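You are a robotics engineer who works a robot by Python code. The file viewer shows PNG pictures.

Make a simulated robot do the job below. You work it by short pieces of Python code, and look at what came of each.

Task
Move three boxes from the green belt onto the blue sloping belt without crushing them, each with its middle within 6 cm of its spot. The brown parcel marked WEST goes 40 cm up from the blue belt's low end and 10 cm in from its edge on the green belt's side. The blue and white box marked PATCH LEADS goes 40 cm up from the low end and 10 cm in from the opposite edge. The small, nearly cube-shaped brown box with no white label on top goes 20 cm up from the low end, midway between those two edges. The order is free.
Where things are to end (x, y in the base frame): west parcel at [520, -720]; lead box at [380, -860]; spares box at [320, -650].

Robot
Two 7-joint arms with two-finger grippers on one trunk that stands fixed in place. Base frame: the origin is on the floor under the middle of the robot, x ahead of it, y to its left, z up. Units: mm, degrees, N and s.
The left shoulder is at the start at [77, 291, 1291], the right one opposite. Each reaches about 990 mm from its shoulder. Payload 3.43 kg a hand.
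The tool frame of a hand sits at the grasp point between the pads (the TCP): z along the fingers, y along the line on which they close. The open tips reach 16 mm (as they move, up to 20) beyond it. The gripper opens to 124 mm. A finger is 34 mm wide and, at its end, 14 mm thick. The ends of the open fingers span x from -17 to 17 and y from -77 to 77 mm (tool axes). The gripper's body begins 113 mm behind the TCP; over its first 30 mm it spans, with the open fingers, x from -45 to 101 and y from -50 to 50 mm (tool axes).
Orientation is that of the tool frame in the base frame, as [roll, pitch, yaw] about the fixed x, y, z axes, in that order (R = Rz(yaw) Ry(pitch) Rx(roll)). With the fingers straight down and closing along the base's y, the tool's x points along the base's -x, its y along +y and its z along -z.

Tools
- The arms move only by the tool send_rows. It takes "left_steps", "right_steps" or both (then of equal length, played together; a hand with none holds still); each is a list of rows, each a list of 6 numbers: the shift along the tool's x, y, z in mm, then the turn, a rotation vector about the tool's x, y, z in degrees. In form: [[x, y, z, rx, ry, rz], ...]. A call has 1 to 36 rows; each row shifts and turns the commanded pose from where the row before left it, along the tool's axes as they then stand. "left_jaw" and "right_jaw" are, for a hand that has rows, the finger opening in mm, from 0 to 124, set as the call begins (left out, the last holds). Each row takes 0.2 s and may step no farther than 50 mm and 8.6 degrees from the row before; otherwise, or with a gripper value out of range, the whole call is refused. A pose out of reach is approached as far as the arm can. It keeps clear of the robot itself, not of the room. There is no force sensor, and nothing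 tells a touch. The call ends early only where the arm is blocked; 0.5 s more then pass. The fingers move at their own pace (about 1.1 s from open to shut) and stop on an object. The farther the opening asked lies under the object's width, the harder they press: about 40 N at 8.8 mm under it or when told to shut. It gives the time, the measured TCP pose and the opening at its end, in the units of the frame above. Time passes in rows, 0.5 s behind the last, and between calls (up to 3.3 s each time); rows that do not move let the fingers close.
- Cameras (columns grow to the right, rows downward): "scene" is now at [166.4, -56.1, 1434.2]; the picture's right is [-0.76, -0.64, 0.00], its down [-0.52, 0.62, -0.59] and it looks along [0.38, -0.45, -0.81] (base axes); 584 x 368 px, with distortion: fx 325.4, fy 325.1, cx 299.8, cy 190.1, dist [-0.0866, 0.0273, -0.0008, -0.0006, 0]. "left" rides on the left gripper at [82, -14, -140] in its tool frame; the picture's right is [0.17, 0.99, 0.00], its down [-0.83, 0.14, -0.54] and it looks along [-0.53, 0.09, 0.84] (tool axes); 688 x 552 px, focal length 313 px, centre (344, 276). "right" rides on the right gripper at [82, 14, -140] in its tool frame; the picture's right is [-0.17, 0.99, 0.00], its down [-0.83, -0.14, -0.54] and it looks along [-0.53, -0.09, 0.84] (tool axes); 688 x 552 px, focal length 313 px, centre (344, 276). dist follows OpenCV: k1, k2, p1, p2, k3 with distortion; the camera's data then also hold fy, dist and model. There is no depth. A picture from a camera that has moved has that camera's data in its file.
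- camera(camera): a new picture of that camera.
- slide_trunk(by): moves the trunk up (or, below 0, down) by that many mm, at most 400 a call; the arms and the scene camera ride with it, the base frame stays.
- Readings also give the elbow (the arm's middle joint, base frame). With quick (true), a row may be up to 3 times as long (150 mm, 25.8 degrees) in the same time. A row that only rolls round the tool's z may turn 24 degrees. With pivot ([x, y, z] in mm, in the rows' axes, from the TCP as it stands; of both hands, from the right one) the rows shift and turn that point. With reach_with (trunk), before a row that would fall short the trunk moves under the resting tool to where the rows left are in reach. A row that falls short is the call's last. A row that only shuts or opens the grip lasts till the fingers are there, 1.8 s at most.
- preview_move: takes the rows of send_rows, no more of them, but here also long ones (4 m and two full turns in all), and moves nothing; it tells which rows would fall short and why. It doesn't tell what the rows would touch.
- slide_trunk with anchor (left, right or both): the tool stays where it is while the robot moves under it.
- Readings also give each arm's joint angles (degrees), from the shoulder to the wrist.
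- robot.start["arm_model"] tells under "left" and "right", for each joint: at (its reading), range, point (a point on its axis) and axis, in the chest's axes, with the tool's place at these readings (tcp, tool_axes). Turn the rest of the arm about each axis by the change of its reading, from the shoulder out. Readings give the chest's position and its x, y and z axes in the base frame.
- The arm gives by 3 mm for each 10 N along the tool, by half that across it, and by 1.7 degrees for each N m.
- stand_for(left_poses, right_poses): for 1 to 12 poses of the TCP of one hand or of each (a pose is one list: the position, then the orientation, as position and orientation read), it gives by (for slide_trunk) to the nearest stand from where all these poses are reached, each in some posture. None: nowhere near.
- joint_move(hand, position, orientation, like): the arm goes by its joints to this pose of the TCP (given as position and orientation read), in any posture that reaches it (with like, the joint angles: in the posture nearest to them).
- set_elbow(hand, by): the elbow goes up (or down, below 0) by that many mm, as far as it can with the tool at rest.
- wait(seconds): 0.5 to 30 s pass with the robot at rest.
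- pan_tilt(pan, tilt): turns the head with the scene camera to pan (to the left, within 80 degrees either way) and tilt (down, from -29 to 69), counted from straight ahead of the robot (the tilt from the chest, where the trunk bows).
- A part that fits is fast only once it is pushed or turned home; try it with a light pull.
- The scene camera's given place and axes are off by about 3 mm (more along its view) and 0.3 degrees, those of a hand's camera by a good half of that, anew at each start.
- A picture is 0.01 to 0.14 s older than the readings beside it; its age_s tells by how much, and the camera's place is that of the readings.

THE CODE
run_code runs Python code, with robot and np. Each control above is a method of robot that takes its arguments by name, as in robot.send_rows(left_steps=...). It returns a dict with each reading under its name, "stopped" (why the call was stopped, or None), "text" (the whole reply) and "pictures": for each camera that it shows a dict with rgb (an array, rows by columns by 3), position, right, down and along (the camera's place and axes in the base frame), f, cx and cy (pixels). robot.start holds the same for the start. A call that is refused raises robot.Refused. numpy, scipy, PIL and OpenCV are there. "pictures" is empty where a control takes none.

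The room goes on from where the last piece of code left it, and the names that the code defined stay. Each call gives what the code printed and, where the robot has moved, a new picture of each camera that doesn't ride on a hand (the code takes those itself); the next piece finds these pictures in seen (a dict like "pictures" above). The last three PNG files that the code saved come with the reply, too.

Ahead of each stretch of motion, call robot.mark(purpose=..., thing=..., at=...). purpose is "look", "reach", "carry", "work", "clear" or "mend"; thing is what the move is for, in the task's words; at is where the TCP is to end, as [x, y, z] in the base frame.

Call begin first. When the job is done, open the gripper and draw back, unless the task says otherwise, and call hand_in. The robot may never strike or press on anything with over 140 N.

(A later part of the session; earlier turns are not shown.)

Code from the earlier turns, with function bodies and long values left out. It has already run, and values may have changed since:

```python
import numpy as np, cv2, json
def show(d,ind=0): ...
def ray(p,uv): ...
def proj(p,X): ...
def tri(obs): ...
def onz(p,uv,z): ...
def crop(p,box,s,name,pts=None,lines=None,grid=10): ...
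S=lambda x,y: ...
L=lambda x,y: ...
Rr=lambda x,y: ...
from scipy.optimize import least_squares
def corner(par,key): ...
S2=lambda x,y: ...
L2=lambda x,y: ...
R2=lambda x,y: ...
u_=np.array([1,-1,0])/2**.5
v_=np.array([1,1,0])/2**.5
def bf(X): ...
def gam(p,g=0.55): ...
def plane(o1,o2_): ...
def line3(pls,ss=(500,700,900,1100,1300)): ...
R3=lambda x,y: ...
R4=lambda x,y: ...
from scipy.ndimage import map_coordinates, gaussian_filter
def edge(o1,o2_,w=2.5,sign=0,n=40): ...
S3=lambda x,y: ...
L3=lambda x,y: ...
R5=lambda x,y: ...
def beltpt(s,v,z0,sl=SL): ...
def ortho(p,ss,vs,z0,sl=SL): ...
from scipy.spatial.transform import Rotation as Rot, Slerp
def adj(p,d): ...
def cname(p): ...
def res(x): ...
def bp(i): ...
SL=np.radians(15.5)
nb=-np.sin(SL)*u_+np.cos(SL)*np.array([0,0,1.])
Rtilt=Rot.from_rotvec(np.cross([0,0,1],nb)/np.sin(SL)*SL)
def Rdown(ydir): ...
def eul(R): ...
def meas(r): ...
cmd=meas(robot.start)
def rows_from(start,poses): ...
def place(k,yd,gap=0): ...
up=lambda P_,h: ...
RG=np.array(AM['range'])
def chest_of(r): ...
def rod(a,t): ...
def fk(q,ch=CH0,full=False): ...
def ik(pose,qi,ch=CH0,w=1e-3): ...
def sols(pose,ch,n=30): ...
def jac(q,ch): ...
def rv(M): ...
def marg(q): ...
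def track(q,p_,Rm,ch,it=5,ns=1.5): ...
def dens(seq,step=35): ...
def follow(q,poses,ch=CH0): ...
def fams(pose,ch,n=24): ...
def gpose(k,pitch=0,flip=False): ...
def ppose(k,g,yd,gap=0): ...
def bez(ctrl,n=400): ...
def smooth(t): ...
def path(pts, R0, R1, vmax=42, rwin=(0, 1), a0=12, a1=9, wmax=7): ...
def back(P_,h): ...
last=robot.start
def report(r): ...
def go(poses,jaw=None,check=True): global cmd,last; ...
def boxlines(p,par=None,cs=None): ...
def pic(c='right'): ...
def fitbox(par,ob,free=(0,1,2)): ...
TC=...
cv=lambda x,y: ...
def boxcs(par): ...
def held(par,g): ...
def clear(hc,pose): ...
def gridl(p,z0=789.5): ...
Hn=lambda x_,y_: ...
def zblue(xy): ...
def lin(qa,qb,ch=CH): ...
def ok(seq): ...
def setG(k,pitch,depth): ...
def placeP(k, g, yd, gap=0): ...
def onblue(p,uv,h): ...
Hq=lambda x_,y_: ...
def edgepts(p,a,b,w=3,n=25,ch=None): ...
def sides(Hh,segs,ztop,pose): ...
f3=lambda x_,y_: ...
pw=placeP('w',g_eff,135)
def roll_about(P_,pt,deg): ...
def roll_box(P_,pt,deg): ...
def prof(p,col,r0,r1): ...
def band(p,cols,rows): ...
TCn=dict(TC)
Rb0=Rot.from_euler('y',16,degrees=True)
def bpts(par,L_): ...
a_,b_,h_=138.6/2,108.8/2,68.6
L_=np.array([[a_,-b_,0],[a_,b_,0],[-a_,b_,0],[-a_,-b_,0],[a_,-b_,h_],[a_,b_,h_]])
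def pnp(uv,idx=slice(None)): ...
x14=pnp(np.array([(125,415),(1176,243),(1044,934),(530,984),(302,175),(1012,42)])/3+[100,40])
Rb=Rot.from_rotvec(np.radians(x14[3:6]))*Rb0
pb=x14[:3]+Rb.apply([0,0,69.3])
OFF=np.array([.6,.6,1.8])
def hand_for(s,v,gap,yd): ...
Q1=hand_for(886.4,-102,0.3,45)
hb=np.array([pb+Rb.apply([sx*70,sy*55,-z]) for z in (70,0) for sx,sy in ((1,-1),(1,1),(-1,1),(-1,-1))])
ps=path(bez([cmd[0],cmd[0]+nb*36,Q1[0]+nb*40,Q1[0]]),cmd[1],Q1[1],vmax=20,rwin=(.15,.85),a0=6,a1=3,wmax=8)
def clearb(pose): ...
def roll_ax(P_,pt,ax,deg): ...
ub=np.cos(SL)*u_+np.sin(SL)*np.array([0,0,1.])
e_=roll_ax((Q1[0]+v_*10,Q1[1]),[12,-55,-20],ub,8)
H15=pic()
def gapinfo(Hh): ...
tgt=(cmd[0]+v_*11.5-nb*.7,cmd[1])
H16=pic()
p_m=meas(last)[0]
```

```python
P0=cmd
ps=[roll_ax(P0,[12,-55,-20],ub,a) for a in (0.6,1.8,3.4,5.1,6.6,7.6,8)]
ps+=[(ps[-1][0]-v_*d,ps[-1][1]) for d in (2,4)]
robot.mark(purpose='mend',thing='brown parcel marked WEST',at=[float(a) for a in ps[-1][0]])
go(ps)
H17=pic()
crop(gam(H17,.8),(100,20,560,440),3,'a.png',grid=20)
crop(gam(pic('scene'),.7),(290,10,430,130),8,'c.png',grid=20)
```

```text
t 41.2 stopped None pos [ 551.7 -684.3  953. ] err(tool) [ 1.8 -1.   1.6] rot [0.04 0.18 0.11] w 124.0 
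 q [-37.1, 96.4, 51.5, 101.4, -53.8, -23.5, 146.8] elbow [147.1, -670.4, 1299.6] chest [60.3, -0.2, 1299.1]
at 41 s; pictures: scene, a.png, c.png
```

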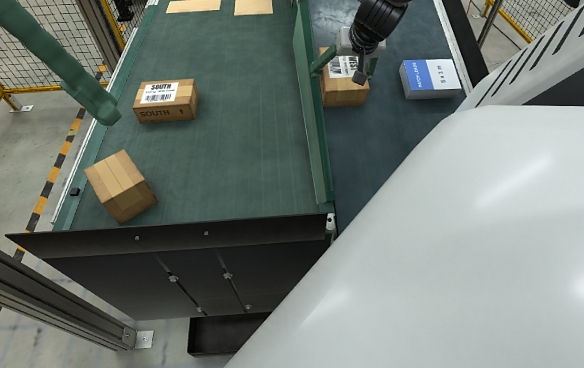

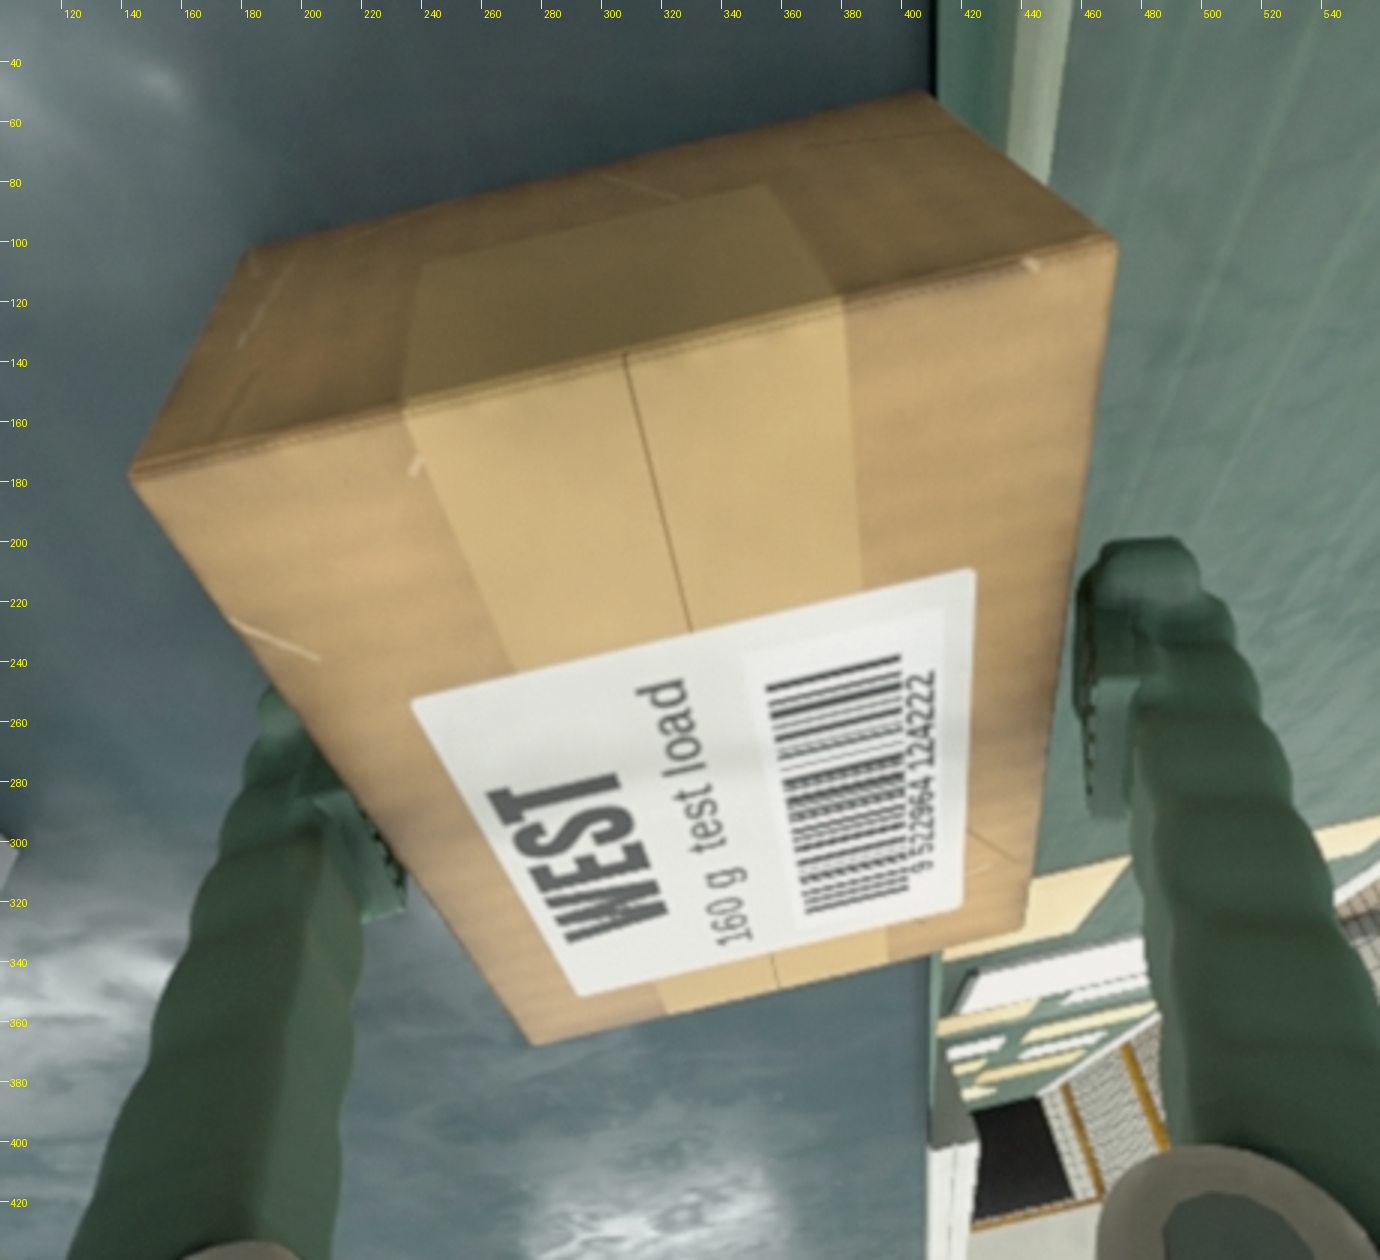

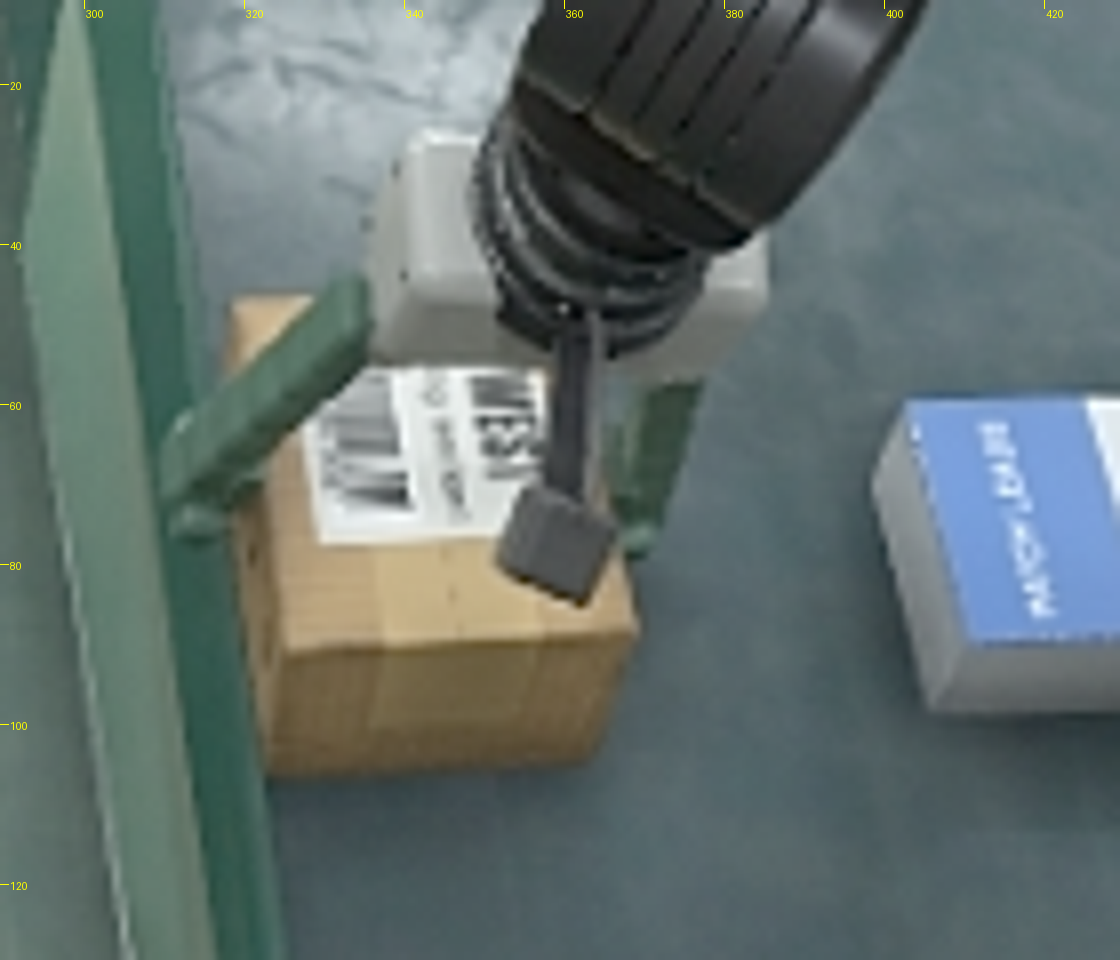

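```python
x17=pnp(np.array([(128,474),(1119,238),(1024,929),(531,1047),(247,249),(926,88)])/3+[100,20])
Rb17=Rot.from_rotvec(np.radians(x17[3:6]))*Rb0
# box frame in commanded coordinates (origin: middle of the top face; x toward the camera end, z down)
Bp=cmd[0]+cmd[1].apply(x17[:3]); BR=cmd[1]*Rb17
pm,Rm_=meas(last); top=pm+Rm_.apply(x17[:3]); print('top middle',bf(top),'tilt to belt',np.degrees(np.arccos(-(Rm_*Rb17).apply([0,0,1])@nb)).round(2),'height',((top[2]-zblue(top))*np.cos(SL)).round(1))
Rg=BR*Rot.from_euler('y',-8,degrees=True)
g2=(Bp+BR.apply([-14,0,9.6])+Rg.apply([0,.9,0]),Rg)
def padgap(P_):
    out=[]
    for sg in (-1,1):
        z=np.linspace(-19.8,12,40); pts=np.array([[x_,sg*(54.6+.29*(z_+19.8))-.9,z_] for z_ in z for x_ in (-12.5,12.5)])
        b=BR.inv().apply(P_[0]+P_[1].apply(pts)-Bp); m=b[:,2]>-.7
        out.append(round((sg*b[m,1]).min()-55,1))
    return out
ps=[]
for f,dv in ((.08,1.2),(.28,1.2),(.55,.8),(.8,.3),(.95,0),(1,0)):
    ps.append((cmd[0]+(g2[0]-cmd[0])*f-v_*dv,Slerp([0,1],Rot.concatenate([cmd[1],g2[1]]))(f)))
print(padgap(cmd),[padgap(p) for p in ps])
```

```text
[  0.48  -0.44 -13.47   6.82  -0.48  -1.8 ] res 1.01
top middle [866.7 -95.8 964.1] tilt to belt 0.12 height 68.9
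[np.float64(0.0), np.float64(2.3)] [[np.float64(1.2), np.float64(1.2)], [np.float64(1.2), np.float64(1.2)], [np.float64(1.3), np.float64(1.4)], [np.float64(1.6), np.float64(1.7)], [np.float64(1.7), np.float64(2.0)], [np.float64(2.0), np.float64(2.0)]]
at 41 s; pictures: none, as the robot has not moved
```

```python
robot.mark(purpose='mend',thing='brown parcel marked WEST',at=[float(a) for a in g2[0]])
go(ps)
H18=pic()
crop(gam(H18,.8),(100,20,560,440),3,'a.png',grid=20)
go([cmd],jaw=116.5,check=False)
H19=pic()
crop(gam(H19,.8),(100,20,560,440),3,'b.png',grid=20)
```

```text
t 42.7 stopped None pos [ 556.9 -692.4  959.9] err(tool) [ 0.4 -1.7  1.1] rot [-0.22  0.2  -0.04] w 124.0 
 q [-36.8, 105.8, 51.1, 91.7, -63.9, -14.3, 150.0] elbow [204.1, -653.3, 1324.3] chest [60.3, -0.2, 1299.1]
t 44.2 stopped None pos [ 556.9 -692.2  959.8] err(tool) [ 0.6 -1.6  1.1] rot [-0.22  0.2  -0.04] w 117.8 
 q [-36.8, 105.8, 51.1, 91.7, -63.9, -14.3, 150.0] elbow [204.1, -653.3, 1324.3] chest [60.5, -0.1, 1299.1]
at 44 s; pictures: scene, a.png, b.png
```

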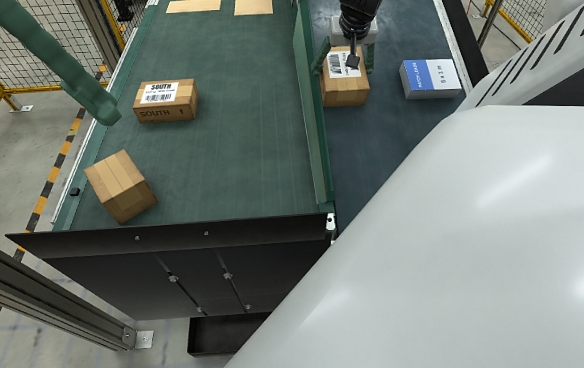

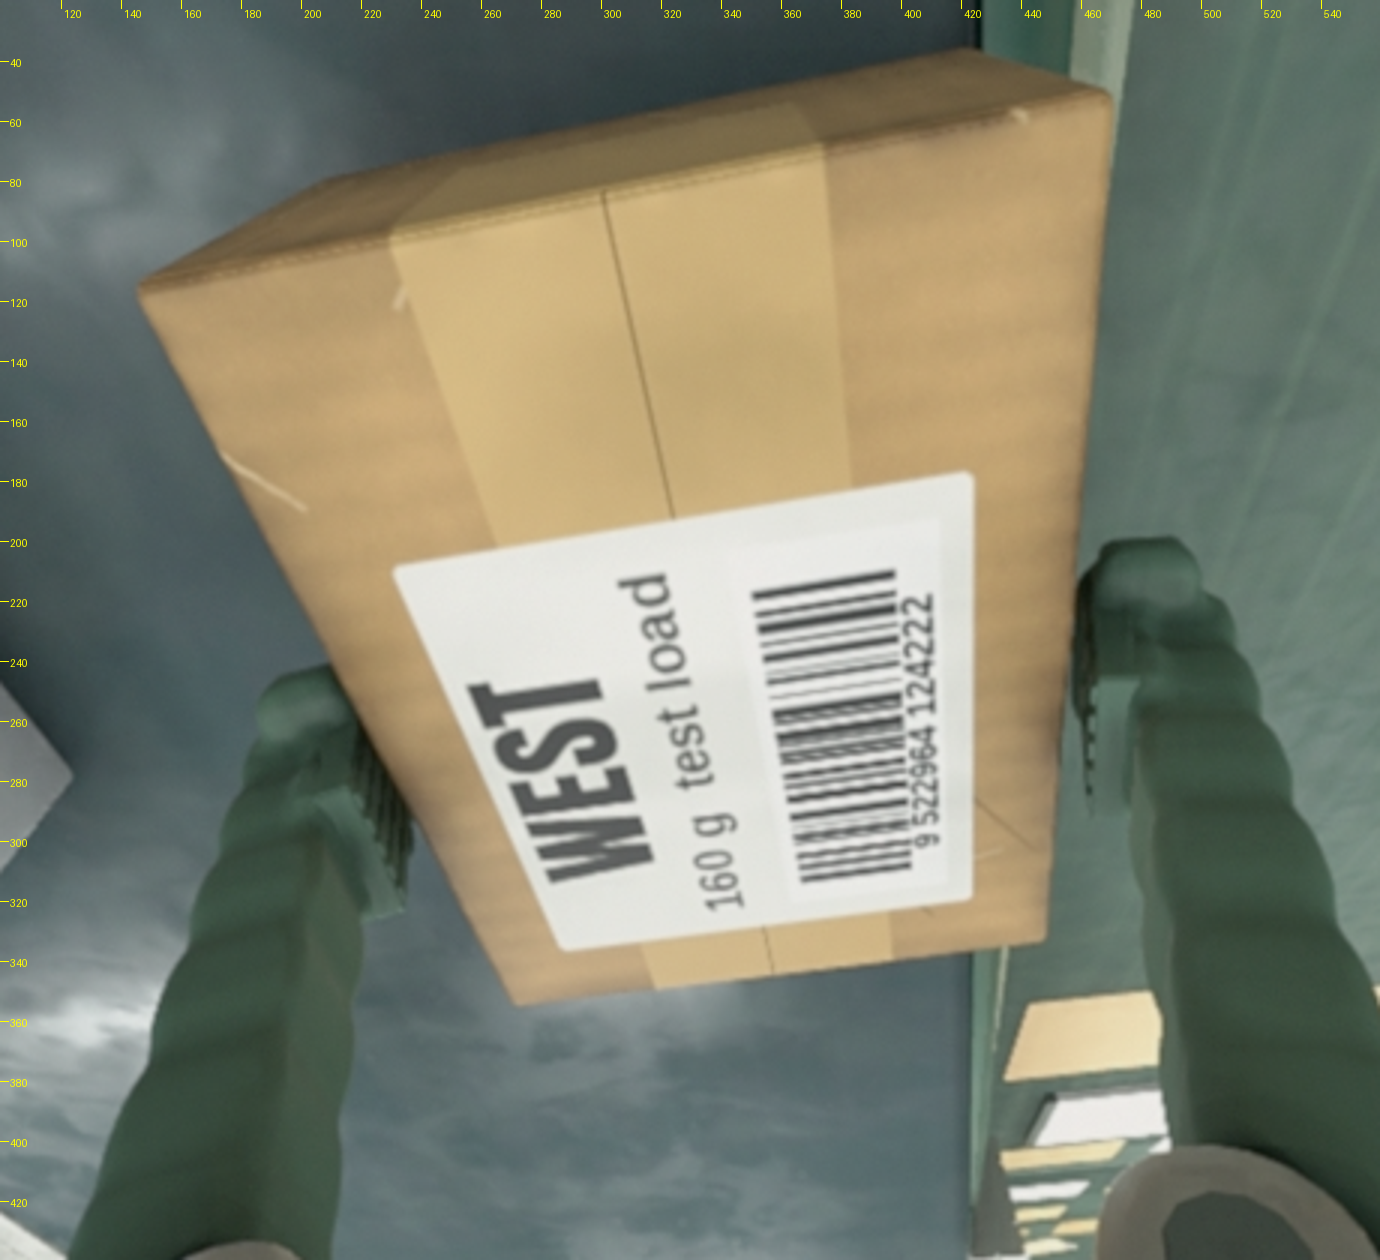

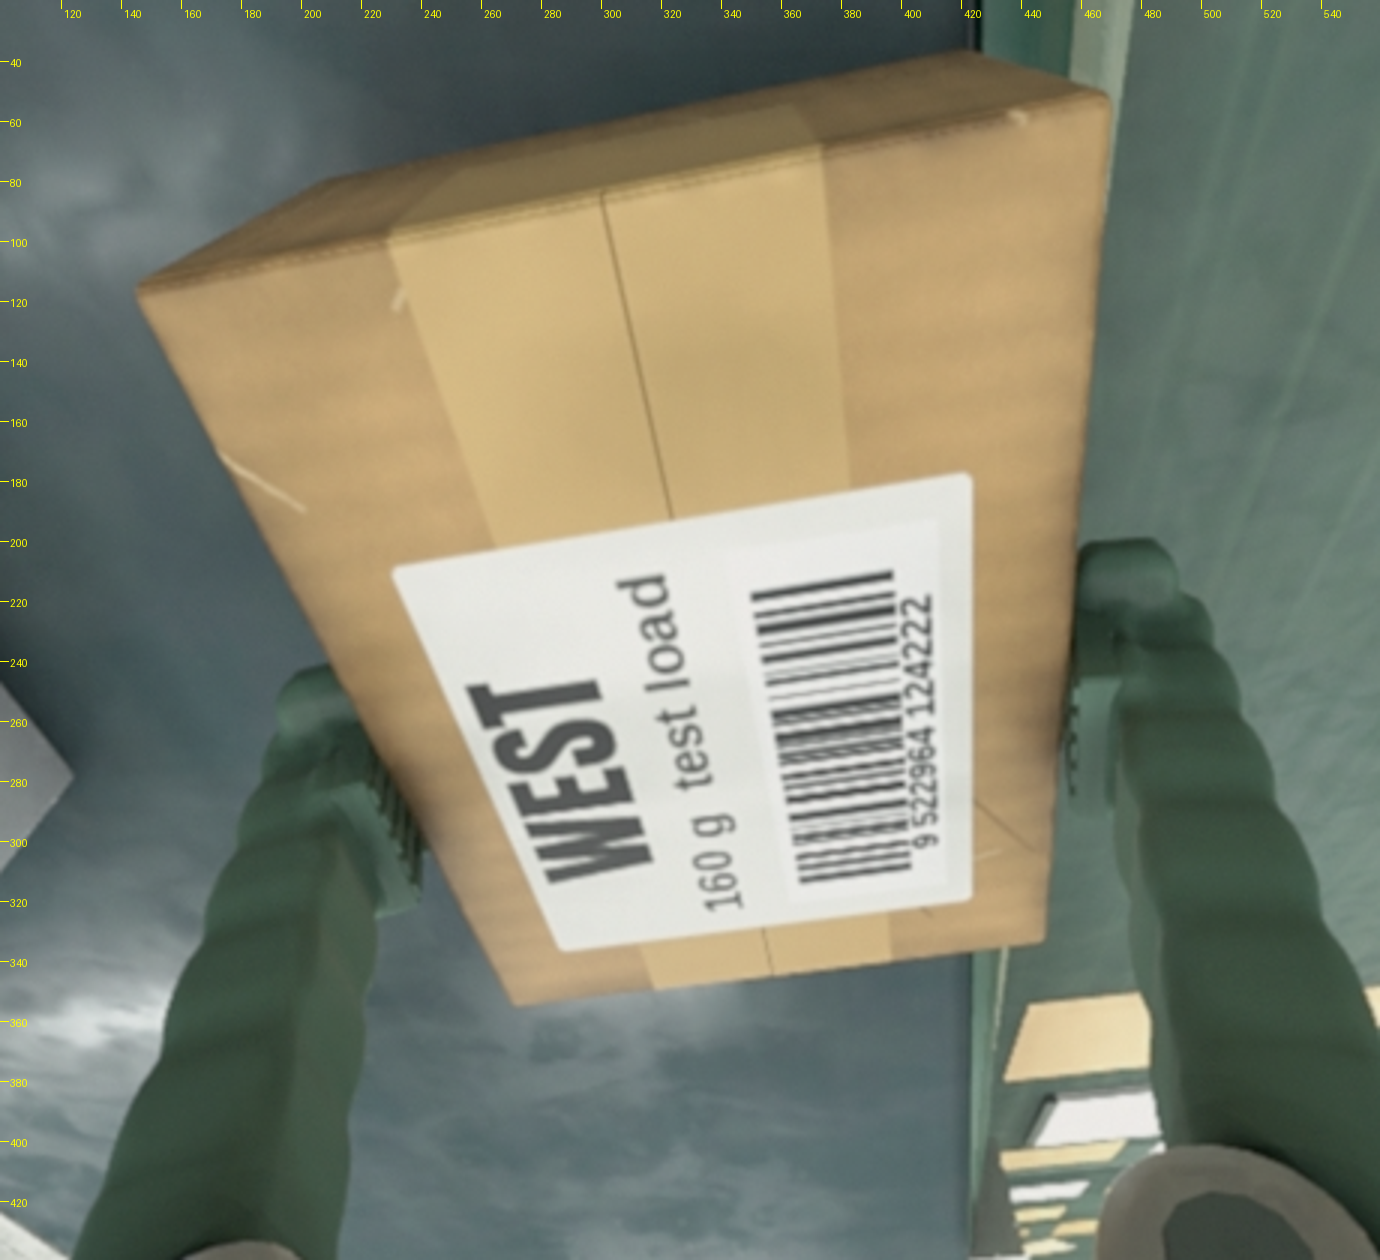

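```python
tgt=(cmd[0]-v_*45.5+ub*.7,cmd[1])
ps=path(bez([cmd[0],cmd[0]+nb*13-v_*6,tgt[0]+nb*13+v_*4,tgt[0]]),cmd[1],cmd[1],vmax=12,a0=4,a1=2.5)
robot.mark(purpose='carry',thing='brown parcel marked WEST',at=[float(a) for a in tgt[0]])
go([cmd,cmd]+ps,jaw=113.4)
H20=pic()
crop(gam(H20,.8),(100,20,560,440),3,'a.png',grid=20)
```

```text
t 47.0 stopped None pos [ 525.2 -723.4  959.9] err(tool) [ 1.6 -0.6  0.8] rot [-0.22  0.2  -0.04] w 117.8 
 q [-33.3, 99.4, 50.3, 92.2, -65.0, -15.2, 143.8] elbow [162.2, -666.7, 1314.7] chest [60.7, -0.3, 1299.0]
at 47 s; pictures: scene, a.png
```

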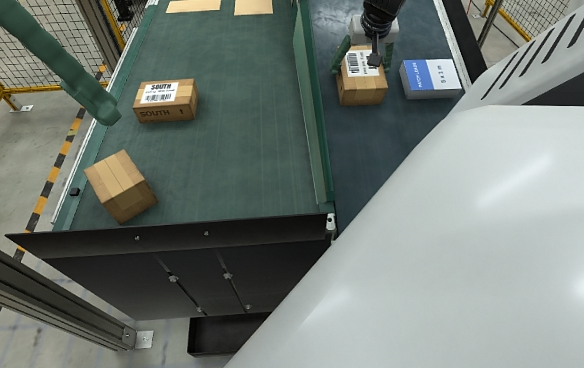

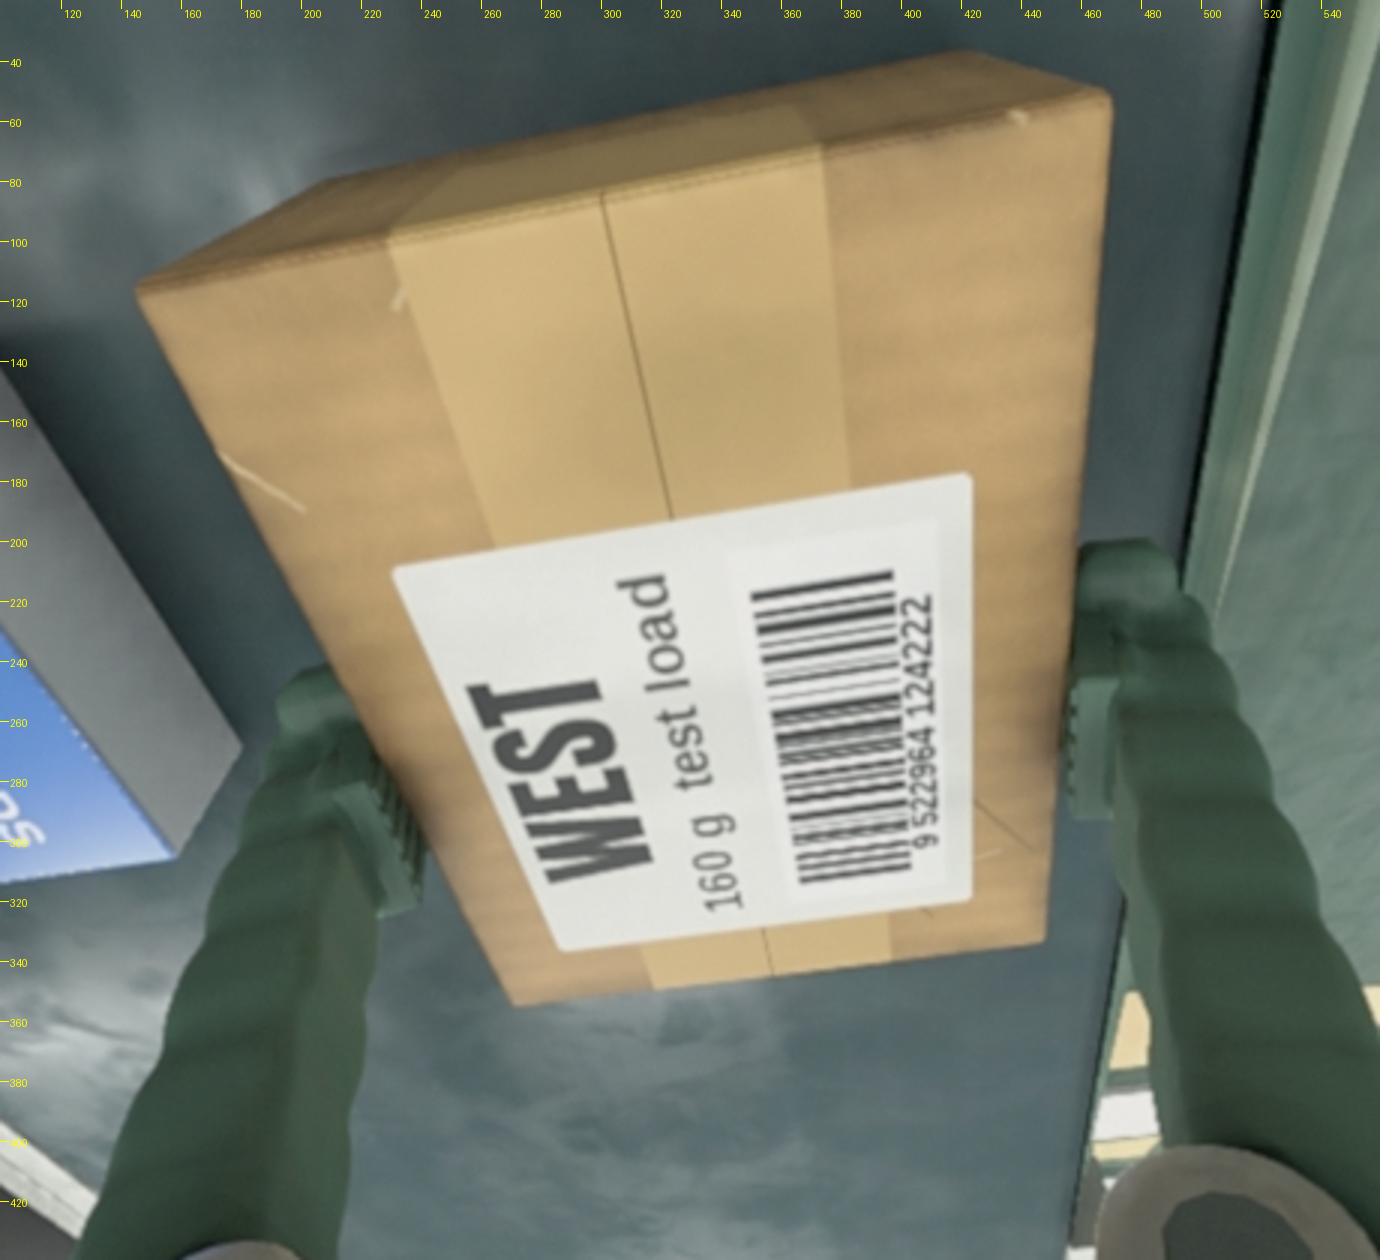

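```python
CH=chest_of(last); qn=np.array(last['right_joint angles'])
def follow0(q,poses,ch,ns=0):
    Q=[];E=[]
    for p,R in poses:
        q,e,_=track(q,p,R.as_matrix(),ch,ns=ns); Q.append(q);E.append(e)
    return np.array(Q),np.array(E)
def flip(q): return q+np.array([180,180-2*q[1],-180,0,0,0,0])
gs=setG('sp',14,13); pres=back(gs,70)
Rmid=Slerp([0,1],Rot.concatenate([cmd[1],gs[1]]))
res_=[]
for h,dv,fr in ((75,0,0),(90,0,.3),(90,-30,0),(110,0,.3)):
    A=(cmd[0]+nb*h+v_*dv,Rmid(fr))
    Q,E=follow0(qn,dens([cmd,A],15),CH); qa=Q[-1]
    print('start',h,dv,A[0].round(0),qa.round(0))
    for f in (0,.1,.2,.3,.5,.8):
        Bq=(A[0]+(pres[0]+[0,0,100]-A[0])*f+[0,0,20],Rmid(fr+(1-fr)*max(f,.1)))
        Q2,E2=follow0(qa,dens([A,Bq],15),CH)
        best=None
        for q1 in (100,115,130,145,160):
            qi=flip(Q2[-1]); d=q1-qi[0]; qi[0]+=d; qi[2]-=d*np.sign(1)*.9; qi=np.clip(qi,RG[:,0]+3,RG[:,1]-3)
            qb,e,_=track(qi,Bq[0],Bq[1].as_matrix(),CH,it=25,ns=0)
            if e<.5 and marg(qb)>3 and qb[0]>60:
                st,p=lin(qa,qb,CH)
                if best is None or st['zmin']>best[0]['zmin']: best=(st,qb)
        if best: print('   ',f,Bq[0].round(0),best[1].round(0),best[0])
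```

```text
start 75 0 [ 512. -710. 1034.] [-24.  97.  55.  97. -80. -15. 147.]
    0.1 [ 536. -651. 1054.] [ 159.   76. -128.  102.  -80.  -11.  154.] {'dev': 79, 'zmin': 974, 'zmax': 1054, 'len': 268, 'tilt': 24, 'elb': 1271}
    0.2 [ 560. -593. 1055.] [ 157.   68. -130.  104.  -77.   -8.  160.] {'dev': 109, 'zmin': 948, 'zmax': 1055, 'len': 367, 'tilt': 24, 'elb': 1251}
    0.3 [ 584. -535. 1056.] [ 147.   63. -117.  105.  -81.   -8.  163.] {'dev': 119, 'zmin': 938, 'zmax': 1056, 'len': 420, 'tilt': 24, 'elb': 1233}
    0.8 [ 703. -243. 1061.] [ 135.   24. -105.   80.  -80.    2.  162.] {'dev': 219, 'zmin': 840, 'zmax': 1061, 'len': 848, 'tilt': 27, 'elb': 1122}
start 90 0 [ 509. -707. 1048.] [-22.  97.  56.  95. -82. -10. 133.]
    0.2 [ 558. -591. 1067.] [ 158.   70. -127.  103.  -79.   -4.  149.] {'dev': 99, 'zmin': 968, 'zmax': 1067, 'len': 335, 'tilt': 21, 'elb': 1256}
    0.3 [ 582. -533. 1066.] [ 156.   62. -129.  104.  -75.   -2.  155.] {'dev': 124, 'zmin': 946, 'zmax': 1066, 'len': 437, 'tilt': 21, 'elb': 1235}
    0.5 [ 630. -417. 1065.] [ 146.   48. -117.  101.  -76.    0.  162.] {'dev': 152, 'zmin': 915, 'zmax': 1065, 'len': 582, 'tilt': 21, 'elb': 1194}
    0.8 [ 703. -242. 1064.] [ 135.   24. -105.   80.  -80.    2.  160.] {'dev': 212, 'zmin': 854, 'zmax': 1064, 'len': 828, 'tilt': 29, 'elb': 1125}
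start 90 -30 [ 488. -728. 1048.] [-16.  93.  52.  98. -84. -16. 143.]
    0.3 [ 567. -547. 1066.] [ 158.   63. -130.  107.  -77.   -5.  164.] {'dev': 116, 'zmin': 952, 'zmax': 1066, 'len': 412, 'tilt': 24, 'elb': 1236}
    0.8 [ 699. -247. 1064.] [ 136.   24. -106.   82.  -80.    2.  163.] {'dev': 205, 'zmin': 859, 'zmax': 1064, 'len': 806, 'tilt': 27, 'elb': 1126}
start 110 0 [ 506. -703. 1067.] [-13.  97.  50.  96. -84.  -9. 134.]
    0.2 [ 555. -588. 1082.] [ 160.   69. -128.  103.  -80.   -3.  149.] {'dev': 99, 'zmin': 985, 'zmax': 1082, 'len': 331, 'tilt': 21, 'elb': 1262}
    0.3 [ 579. -530. 1080.] [ 159.   61. -129.  105.  -76.   -0.  156.] {'dev': 122, 'zmin': 962, 'zmax': 1080, 'len': 430, 'tilt': 21, 'elb': 1242}
    0.5 [ 628. -415. 1075.] [ 148.   47. -119.  101.  -76.    2.  163.] {'dev': 149, 'zmin': 931, 'zmax': 1075, 'len': 570, 'tilt': 21, 'elb': 1202}
    0.8 [ 702. -242. 1068.] [ 136.   24. -105.   80.  -80.    3.  160.] {'dev': 204, 'zmin': 872, 'zmax': 1068, 'len': 796, 'tilt': 28, 'elb': 1136}
at 47 s; pictures: none, as the robot has not moved
```

```python
A0=cmd[0]+nb*80; Z=pres[0].copy()
def way(f,z): 
    p=A0+(Z-A0)*f; p[2]=z; return p
tips=np.array([[x_,y_,z_] for x_ in (-17,17) for y_ in (-77,77) for z_ in (16,)]+[[101,14,-125],[0,0,0]])
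def obst(P_):
    s=P_@u_; v=P_@v_; z=np.where(v>10,800.,795+(s-500)*np.tan(SL))
    z=np.where((v>-215)&(v<-65)&(s>780)&(s<970),np.maximum(z,795+(s-500)*np.tan(SL)+70),z)
    z=np.where((s<490)&(v>-20),950,z); return z
def lin2(qa,qb):
    o=[fk(qa+(qb-qa)*t,CH) for t in np.linspace(0,1,21)]
    p=np.array([a[0] for a in o]); P_=np.vstack([a[0]+tips@a[1].T for a in o])
    return np.linalg.norm(np.diff(p,axis=0),axis=1).sum(),min(p[0,2],p[-1,2])-p[:,2].min(),(P_[:,2]-obst(P_)).min(),p
def selfmotion(pose,qi):
    q,e,_=track(qi,pose[0],pose[1].as_matrix(),CH,it=30,ns=0); out=[]
    if e>.5: return out
    for sg in (1,-1):
        qq=q.copy()
        for _ in range(14):
            if marg(qq)<2 and _>0 and marg(qq)<m0: break
            m0=marg(qq)
            if m0>=3: out.append(qq)
            n=np.linalg.svd(jac(qq,CH)[2])[2][-1]; n*=np.sign(n[0])*sg
            qq,e,_2=track(np.clip(qq+n*8,RG[:,0],RG[:,1]),pose[0],pose[1].as_matrix(),CH,it=4,ns=0)
            if e>.5: break
    return out
res_=[]
for fa in (0,.08,.16,.25):
  for za in (1030,1055):
    A=(way(fa,za),Rmid(.35))
    Q,E=follow0(qn,dens([cmd,(cmd[0]+nb*45,cmd[1]),A],15),CH); qa=Q[-1]
    if E.max()>1: continue
    for df in (0,.07,.15):
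      for zb in (1000,1030,1055):
        Bq=(way(fa+df,zb),Rmid(.4))
        qi=np.clip(flip(follow0(qa,dens([A,Bq],15),CH)[0][-1]),RG[:,0]+3,RG[:,1]-3)
        for qb in selfmotion(Bq,qi):
            if qb[0]<60: continue
            ln_,dip,cl,p=lin2(qa,qb)
            tot=np.linalg.norm(A[0]-cmd[0])+ln_+np.linalg.norm(Z-Bq[0])
            if dip<42 and cl>35: res_.append((round(tot),fa,za,df,zb,round(ln_),round(dip),round(cl),qa.round(0),qb.round(0)))
res_.sort(key=lambda r:r[0])
for r in res_[:25]: print(r)
print(np.linalg.norm(A0-cmd[0])+np.linalg.norm(Z-A0))
```

```text
717.0217679526971
at 47 s; pictures: none, as the robot has not moved
```

```python
res_=[]
for fa in (-.05,0,.08,.16):
  for za in (1030,1060):
    A=(way(fa,za),Rmid(.15))
    Q,E=follow0(qn,dens([cmd,(cmd[0]+nb*45,cmd[1]),A],15),CH,ns=.7); qa=Q[-1]
    print(fa,za,qa.round(0),E.max().round(1))
    if E.max()>1: continue
    for df in (-.05,0,.07,.15):
      for zb in (1000,1030,1055):
        Bq=(way(fa+df,zb),Rmid(.25))
        qi=np.clip(flip(follow0(qa,dens([A,Bq],15),CH)[0][-1]),RG[:,0]+3,RG[:,1]-3)
        for qb in selfmotion(Bq,qi):
            if qb[0]<60: continue
            ln_,dip,cl,p=lin2(qa,qb)
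            tot=np.linalg.norm(A[0]-cmd[0])+ln_+np.linalg.norm(Z-Bq[0])
            res_.append((round(tot),fa,za,df,zb,round(ln_),round(dip),round(cl),qa.round(0),qb.round(0)))
res_.sort(key=lambda r:-r[7])
for r in res_[:14]: print(r)
print()
res_.sort(key=lambda r:r[6])
for r in res_[:14]: print(r)
```

```text
-0.05 1030 [-13.  95.  45.  93. -78. -13. 134.] 0.0
-0.05 1060 [ -8.  96.  43.  93. -82. -11. 135.] 0.0
0 1030 [-16.  97.  46.  97. -77. -12. 140.] 0.0
0 1060 [-11.  99.  44.  96. -81. -10. 141.] 0.0
0.08 1030 [-16. 104.  41. 101. -74. -11. 150.] 0.0
0.08 1060 [-11. 105.  41. 101. -78.  -8. 150.] 0.0
0.16 1030 [-16. 112.  37. 105. -70.  -9. 160.] 0.0
0.16 1060 [-13. 112.  38. 105. -74.  -6. 160.] 0.0
(892, -0.05, 1060, -0.05, 1030, 90, 3, 41, array([ -8.,  96.,  43.,  93., -82., -11., 135.]), array([120.,  88., -84.,  87., -81., -13., 123.]))
(896, -0.05, 1060, -0.05, 1030, 94, 4, 40, array([ -8.,  96.,  43.,  93., -82., -11., 135.]), array([131.,  88., -95.,  87., -81., -13., 123.]))
(894, -0.05, 1060, -0.05, 1030, 92, 3, 40, array([ -8.,  96.,  43.,  93., -82., -11., 135.]), array([125.,  88., -89.,  87., -81., -13., 123.]))
(900, -0.05, 1060, -0.05, 1030, 99, 6, 39, array([ -8.,  96.,  43.,  93., -82., -11., 135.]), array([ 142.,   88., -107.,   87.,  -80.,  -12.,  123.]))
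(898, -0.05, 1060, -0.05, 1030, 96, 5, 39, array([ -8.,  96.,  43.,  93., -82., -11., 135.]), array([ 136.,   88., -101.,   87.,  -80.,  -12.,  123.]))
(903, -0.05, 1060, -0.05, 1030, 101, 7, 38, array([ -8.,  96.,  43.,  93., -82., -11., 135.]), array([ 147.,   88., -112.,   87.,  -80.,  -12.,  123.]))
(878, -0.05, 1060, 0, 1030, 107, 11, 38, array([ -8.,  96.,  43.,  93., -82., -11., 135.]), array([ 137.,   87., -102.,   91.,  -81.,  -13.,  129.]))
(910, 0, 1060, -0.05, 1030, 142, 12, 38, array([-11.,  99.,  44.,  96., -81., -10., 141.]), array([ 136.,   87., -101.,   91.,  -81.,  -13.,  129.]))
(908, -0.05, 1060, -0.05, 1030, 106, 10, 37, array([ -8.,  96.,  43.,  93., -82., -11., 135.]), array([ 159.,   88., -124.,   88.,  -79.,  -12.,  123.]))
(905, -0.05, 1060, -0.05, 1030, 103, 8, 37, array([ -8.,  96.,  43.,  93., -82., -11., 135.]), array([ 153.,   88., -118.,   88.,  -80.,  -12.,  123.]))
(880, -0.05, 1060, 0, 1030, 110, 12, 37, array([ -8.,  96.,  43.,  93., -82., -11., 135.]), array([ 142.,   87., -107.,   91.,  -81.,  -13.,  129.]))
(913, 0, 1060, -0.05, 1030, 145, 14, 37, array([-11.,  99.,  44.,  96., -81., -10., 141.]), array([ 141.,   87., -107.,   91.,  -81.,  -13.,  129.]))
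(846, -0.05, 1030, -0.05, 1030, 73, 8, 36, array([-13.,  95.,  45.,  93., -78., -13., 134.]), array([124.,  88., -87.,  87., -81., -13., 123.]))
(911, -0.05, 1060, -0.05, 1030, 109, 11, 36, array([ -8.,  96.,  43.,  93., -82., -11., 135.]), array([ 164.,   88., -130.,   88.,  -79.,  -11.,  123.]))

(875, -0.05, 1060, 0, 1000, 108, 0, 15, array([ -8.,  96.,  43.,  93., -82., -11., 135.]), array([107.,  87., -76.,  91., -77., -15., 128.]))
(873, -0.05, 1060, 0, 1000, 106, 0, 15, array([ -8.,  96.,  43.,  93., -82., -11., 135.]), array([102.,  87., -70.,  91., -78., -15., 128.]))
(872, -0.05, 1060, 0, 1000, 105, 0, 15, array([ -8.,  96.,  43.,  93., -82., -11., 135.]), array([ 96.,  87., -64.,  91., -78., -15., 128.]))
(899, 0, 1060, -0.05, 1000, 134, 0, 15, array([-11.,  99.,  44.,  96., -81., -10., 141.]), array([100.,  87., -68.,  91., -78., -15., 128.]))
(897, 0, 1060, -0.05, 1000, 132, 0, 15, array([-11.,  99.,  44.,  96., -81., -10., 141.]), array([ 95.,  87., -63.,  91., -78., -15., 128.]))
(846, -0.05, 1030, -0.05, 1000, 76, 0, 12, array([-13.,  95.,  45.,  93., -78., -13., 134.]), array([110.,  89., -79.,  88., -76., -13., 123.]))
(845, -0.05, 1030, -0.05, 1000, 75, 0, 12, array([-13.,  95.,  45.,  93., -78., -13., 134.]), array([104.,  89., -73.,  88., -76., -13., 123.]))
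(844, -0.05, 1030, -0.05, 1000, 73, 0, 12, array([-13.,  95.,  45.,  93., -78., -13., 134.]), array([ 99.,  89., -68.,  88., -76., -13., 123.]))
(842, -0.05, 1030, -0.05, 1000, 72, 0, 12, array([-13.,  95.,  45.,  93., -78., -13., 134.]), array([ 93.,  89., -62.,  88., -76., -13., 123.]))
(906, -0.05, 1060, -0.05, 1000, 108, 0, 12, array([ -8.,  96.,  43.,  93., -82., -11., 135.]), array([ 135.,   89., -104.,   88.,  -75.,  -12.,  123.]))
(905, -0.05, 1060, -0.05, 1000, 106, 0, 12, array([ -8.,  96.,  43.,  93., -82., -11., 135.]), array([129.,  89., -99.,  88., -75., -12., 123.]))
(903, -0.05, 1060, -0.05, 1000, 105, 0, 12, array([ -8.,  96.,  43.,  93., -82., -11., 135.]), array([124.,  89., -93.,  88., -75., -13., 123.]))
(902, -0.05, 1060, -0.05, 1000, 103, 0, 12, array([ -8.,  96.,  43.,  93., -82., -11., 135.]), array([118.,  89., -87.,  88., -75., -13., 123.]))
(900, -0.05, 1060, -0.05, 1000, 102, 0, 12, array([ -8.,  96.,  43.,  93., -82., -11., 135.]), array([112.,  89., -81.,  88., -76., -13., 123.]))
at 47 s; pictures: none, as the robot has not moved
```

```python
A=(way(-.025,1050),Rmid(.15))
ps=[cmd]+path(bez([cmd[0],cmd[0]+nb*55,A[0]-[0,0,15],A[0]]),cmd[1],A[1],vmax=26,rwin=(.35,1),a0=5,a1=10)
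print(A[0].round(0),len(ps),ok(ps))
robot.mark(purpose='clear',thing='brown parcel marked WEST',at=[float(a) for a in A[0]])
go(ps,jaw=124)
H21=pic(); crop(gam(H21,.8),(0,0,688,552),2,'a.png',grid=50)
```

```text
[ 505. -723. 1050.] 9 every row is in reach
t 49.4 stopped None pos [ 504.3 -724.5 1049.6] err(tool) [ 0.1 -1.6  0.4] rot [-0.26  0.25  0.12] w 123.9 
 q [-20.3, 95.8, 55.1, 93.8, -81.7, -12.1, 136.6] elbow [137.1, -671.4, 1319.8] chest [60.6, -0.2, 1299.0]
at 49 s; pictures: scene, a.png
```

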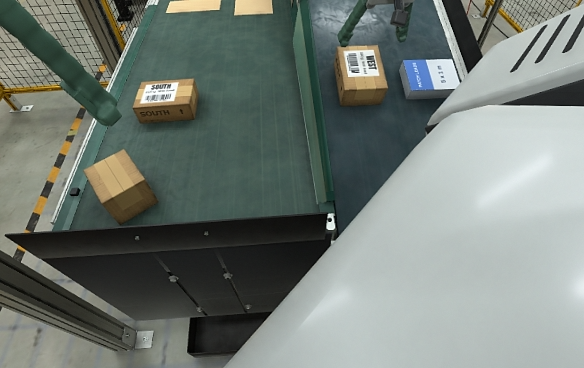

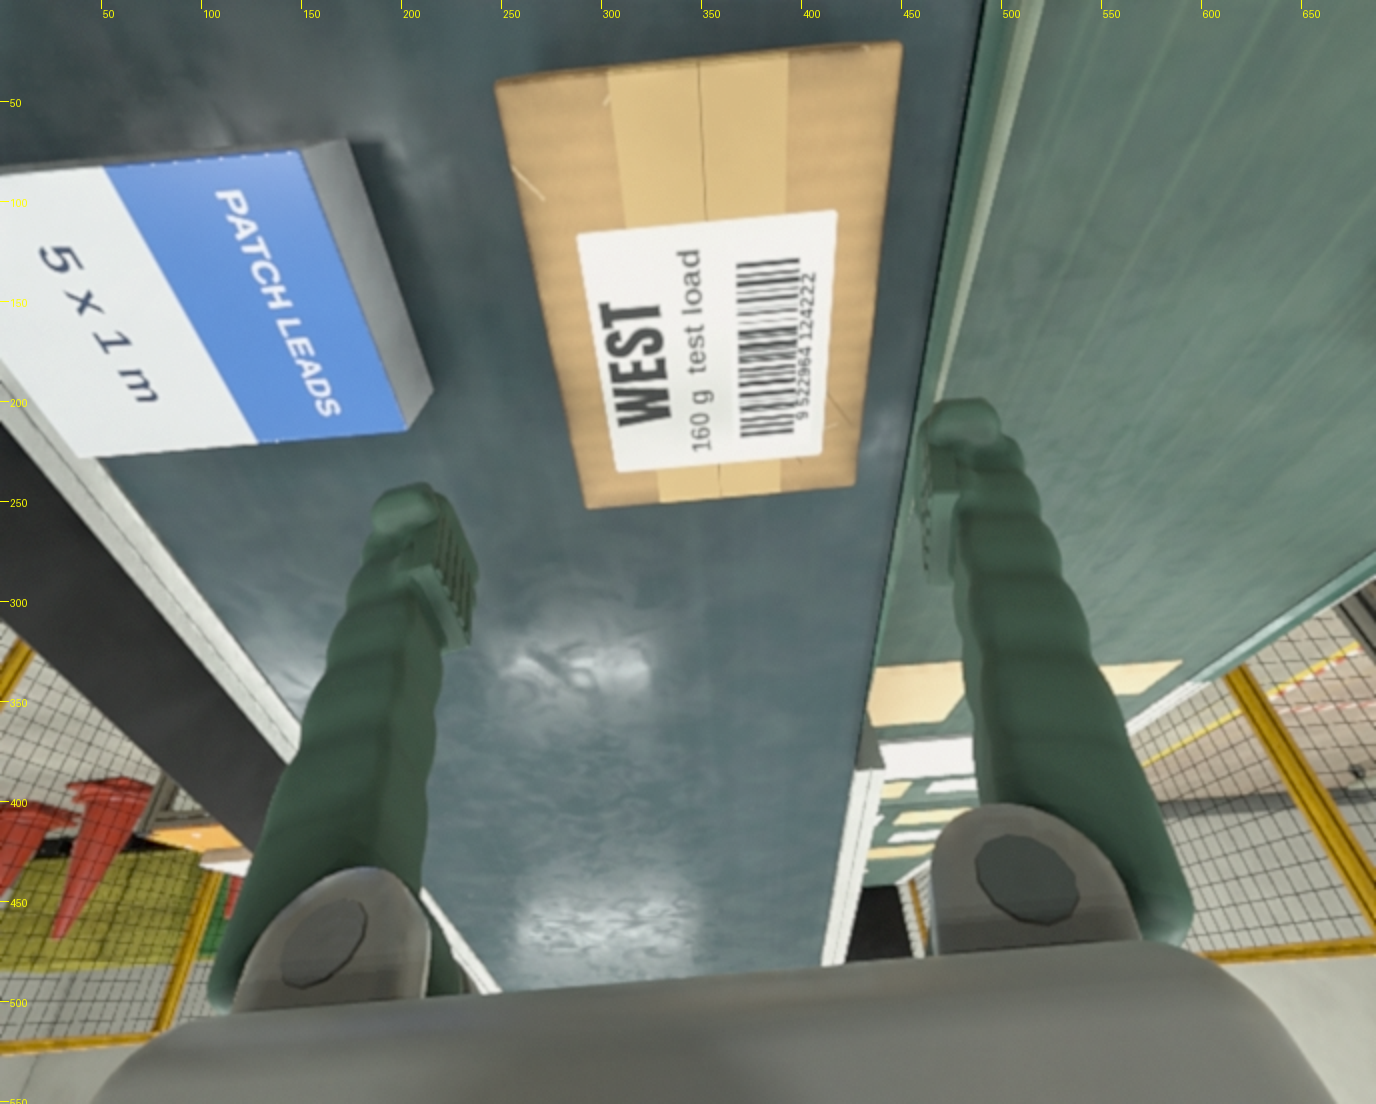

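```python
c=np.array([onblue(H21,np.array(a)/2,68.6) for a in [(494,83),(902,42),(855,485),(586,509)]])
print('WEST sides',np.linalg.norm(c-np.roll(c,-1,0),axis=1).round(1),'middle',(c.mean(0)-nb*34).round(1))
CH=chest_of(last); qa=np.array(last['right_joint angles']); pa,Ra=fk(qa,CH); OFFK=meas(last)[0]-pa; print(OFFK.round(1))
res_=[]
for df in (0,.04,.08,.12):
  for zb in (1035,1050,1065):
    for fr in (.15,.3):
      for xt in (0,6):
        Bq=(way(df,zb),Rot.from_rotvec(-v_*np.radians(xt))*Rmid(fr))
        qi=np.clip(flip(follow0(qa,dens([cmd,Bq],15),CH)[0][-1]),RG[:,0]+3,RG[:,1]-3)
        for qb in selfmotion(Bq,qi):
            if qb[0]<100 or marg(qb)<5: continue
            ln_,dip,cl,p=lin2(qa,qb)
            res_.append((round(ln_+np.linalg.norm(Z-Bq[0])),df,zb,fr,xt,round(ln_),round(dip),round(cl),qb.round(0),Bq))
res_.sort(key=lambda r:-r[7])
for r in res_[:30:2]: print(r[:-1])
print(len(res_))
```

```text
WEST sides [108.7 139.1 109.4 139.3] middle [ 519.4 -719.8  931.3]
[-0.8 -0.2  1.1]
(748, 0, 1035, 0.3, 6, 111, 12, 43, array([ 142.,   87., -108.,  101.,  -78.,  -18.,  134.]))
(750, 0, 1035, 0.3, 6, 114, 13, 42, array([ 148.,   87., -114.,  101.,  -78.,  -18.,  134.]))
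(751, 0, 1035, 0.15, 6, 114, 13, 40, array([ 142.,   87., -108.,  102.,  -79.,  -21.,  141.]))
(756, 0, 1035, 0.3, 6, 119, 16, 39, array([ 159.,   87., -126.,  101.,  -77.,  -18.,  135.]))
(756, 0, 1035, 0.15, 6, 120, 17, 38, array([ 153.,   87., -120.,  102.,  -78.,  -21.,  142.]))
(760, 0, 1035, 0.15, 6, 123, 18, 36, array([ 158.,   86., -126.,  102.,  -78.,  -20.,  142.]))
(764, 0, 1035, 0.15, 6, 127, 21, 35, array([ 164.,   86., -132.,  102.,  -77.,  -20.,  142.]))
(749, 0.04, 1035, 0.3, 6, 137, 23, 29, array([ 147.,   85., -114.,  103.,  -78.,  -18.,  139.]))
(770, 0.04, 1050, 0.3, 6, 156, 36, 28, array([ 164.,   83., -131.,  103.,  -78.,  -16.,  140.]))
(759, 0.04, 1035, 0.15, 6, 147, 28, 26, array([ 152.,   84., -121.,  104.,  -78.,  -21.,  147.]))
(758, 0.04, 1035, 0.3, 6, 147, 28, 23, array([ 158.,   84., -126.,  103.,  -77.,  -18.,  140.]))
(765, 0.04, 1035, 0.15, 6, 153, 31, 21, array([ 157.,   84., -126.,  104.,  -77.,  -20.,  147.]))
(765, 0.04, 1035, 0.3, 6, 153, 31, 21, array([ 163.,   84., -132.,  103.,  -76.,  -17.,  140.]))
(774, 0.08, 1050, 0.3, 6, 185, 46, 20, array([ 158.,   81., -126.,  105.,  -79.,  -17.,  145.]))
(801, 0, 1035, 0.15, 0, 164, 38, 17, array([ 163.,   83., -132.,   96.,  -78.,  -12.,  140.]))
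84
at 49 s; pictures: none, as the robot has not moved
```

```python
res_=[]
for df in (-.02,0,.03):
  for zb in (1040,1052):
    for xt in (6,10):
        Bq=(way(df,zb),Rot.from_rotvec(-v_*np.radians(xt))*Rmid(.35))
        qi=np.clip(flip(follow0(qa,dens([cmd,Bq],15),CH)[0][-1]),RG[:,0]+3,RG[:,1]-3)
        for qb in selfmotion(Bq,qi):
            if not 125<qb[0]<150 or marg(qb)<4.5: continue
            ln_,dip,cl,p=lin2(qa,qb)
            res_.append((round(ln_+np.linalg.norm(Z-Bq[0])),df,zb,xt,round(ln_),round(dip),round(cl),qb.round(0),Bq))
res_.sort(key=lambda r:-r[6]+.2*r[0])
for r in res_[:6]: print(r[:-1])
best=res_[0]; Bq=best[-1]; qb=best[-2]
Q,E=follow0(qb,dens([Bq,(pres[0]+[-40,-80,90],gs[1]),pres,gs],20),CH,ns=.5); print(Q[::6].round(0),Q[-1].round(0),E.max())
assert best[6]>=40 and E.max()<1
robot.mark(purpose='reach',thing='small brown spares box',at=[float(a) for a in gs[0]])
last=robot.joint_move(hand='right',position=[float(a) for a in Bq[0]],orientation=[float(a) for a in eul(Bq[1])],like=[float(a) for a in qb])
cmd=Bq; report(last)
```

```text
(737, -0.02, 1052, 10, 86, 0, 62, array([127.,  90., -90., 103., -79., -21., 131.]))
(731, 0, 1052, 10, 92, 4, 60, array([127.,  89., -90., 104., -79., -21., 133.]))
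(741, -0.02, 1052, 10, 89, 1, 61, array([133.,  90., -96., 103., -79., -21., 131.]))
(744, -0.02, 1052, 10, 92, 2, 61, array([ 139.,   90., -102.,  103.,  -79.,  -21.,  131.]))
(734, 0, 1052, 10, 95, 5, 59, array([133.,  89., -96., 104., -79., -21., 133.]))
(737, 0, 1052, 10, 98, 6, 59, array([ 138.,   89., -102.,  104.,  -79.,  -21.,  133.]))
[[ 127.   88.  -90.  104.  -80.  -21.  133.]
 [ 132.   76.  -97.  108.  -84.  -18.  147.]
 [ 136.   60. -104.  107.  -82.  -13.  157.]
 [ 137.   44. -109.  100.  -78.   -6.  161.]
 [ 137.   27. -113.   87.  -72.    3.  161.]
 [ 132.   12. -115.   70.  -68.    7.  158.]
 [ 120.    2. -115.   49.  -65.    6.  151.]] [ 116.   -1. -116.   42.  -63.    6.  147.] 3.33770721941477e-08
t 57.8 stopped None pos [ 505.6 -719.7 1052.7] err(tool) [ 0.6  0.  -1.2] rot [ 0.05 -0.19  0.04] w 123.9 
 q [74.4, 90.2, -37.6, 102.7, -78.3, -20.9, 131.0] elbow [110.8, -673.6, 1295.4] chest [60.6, -0.1, 1298.8]
at 58 s; pictures: scene
```

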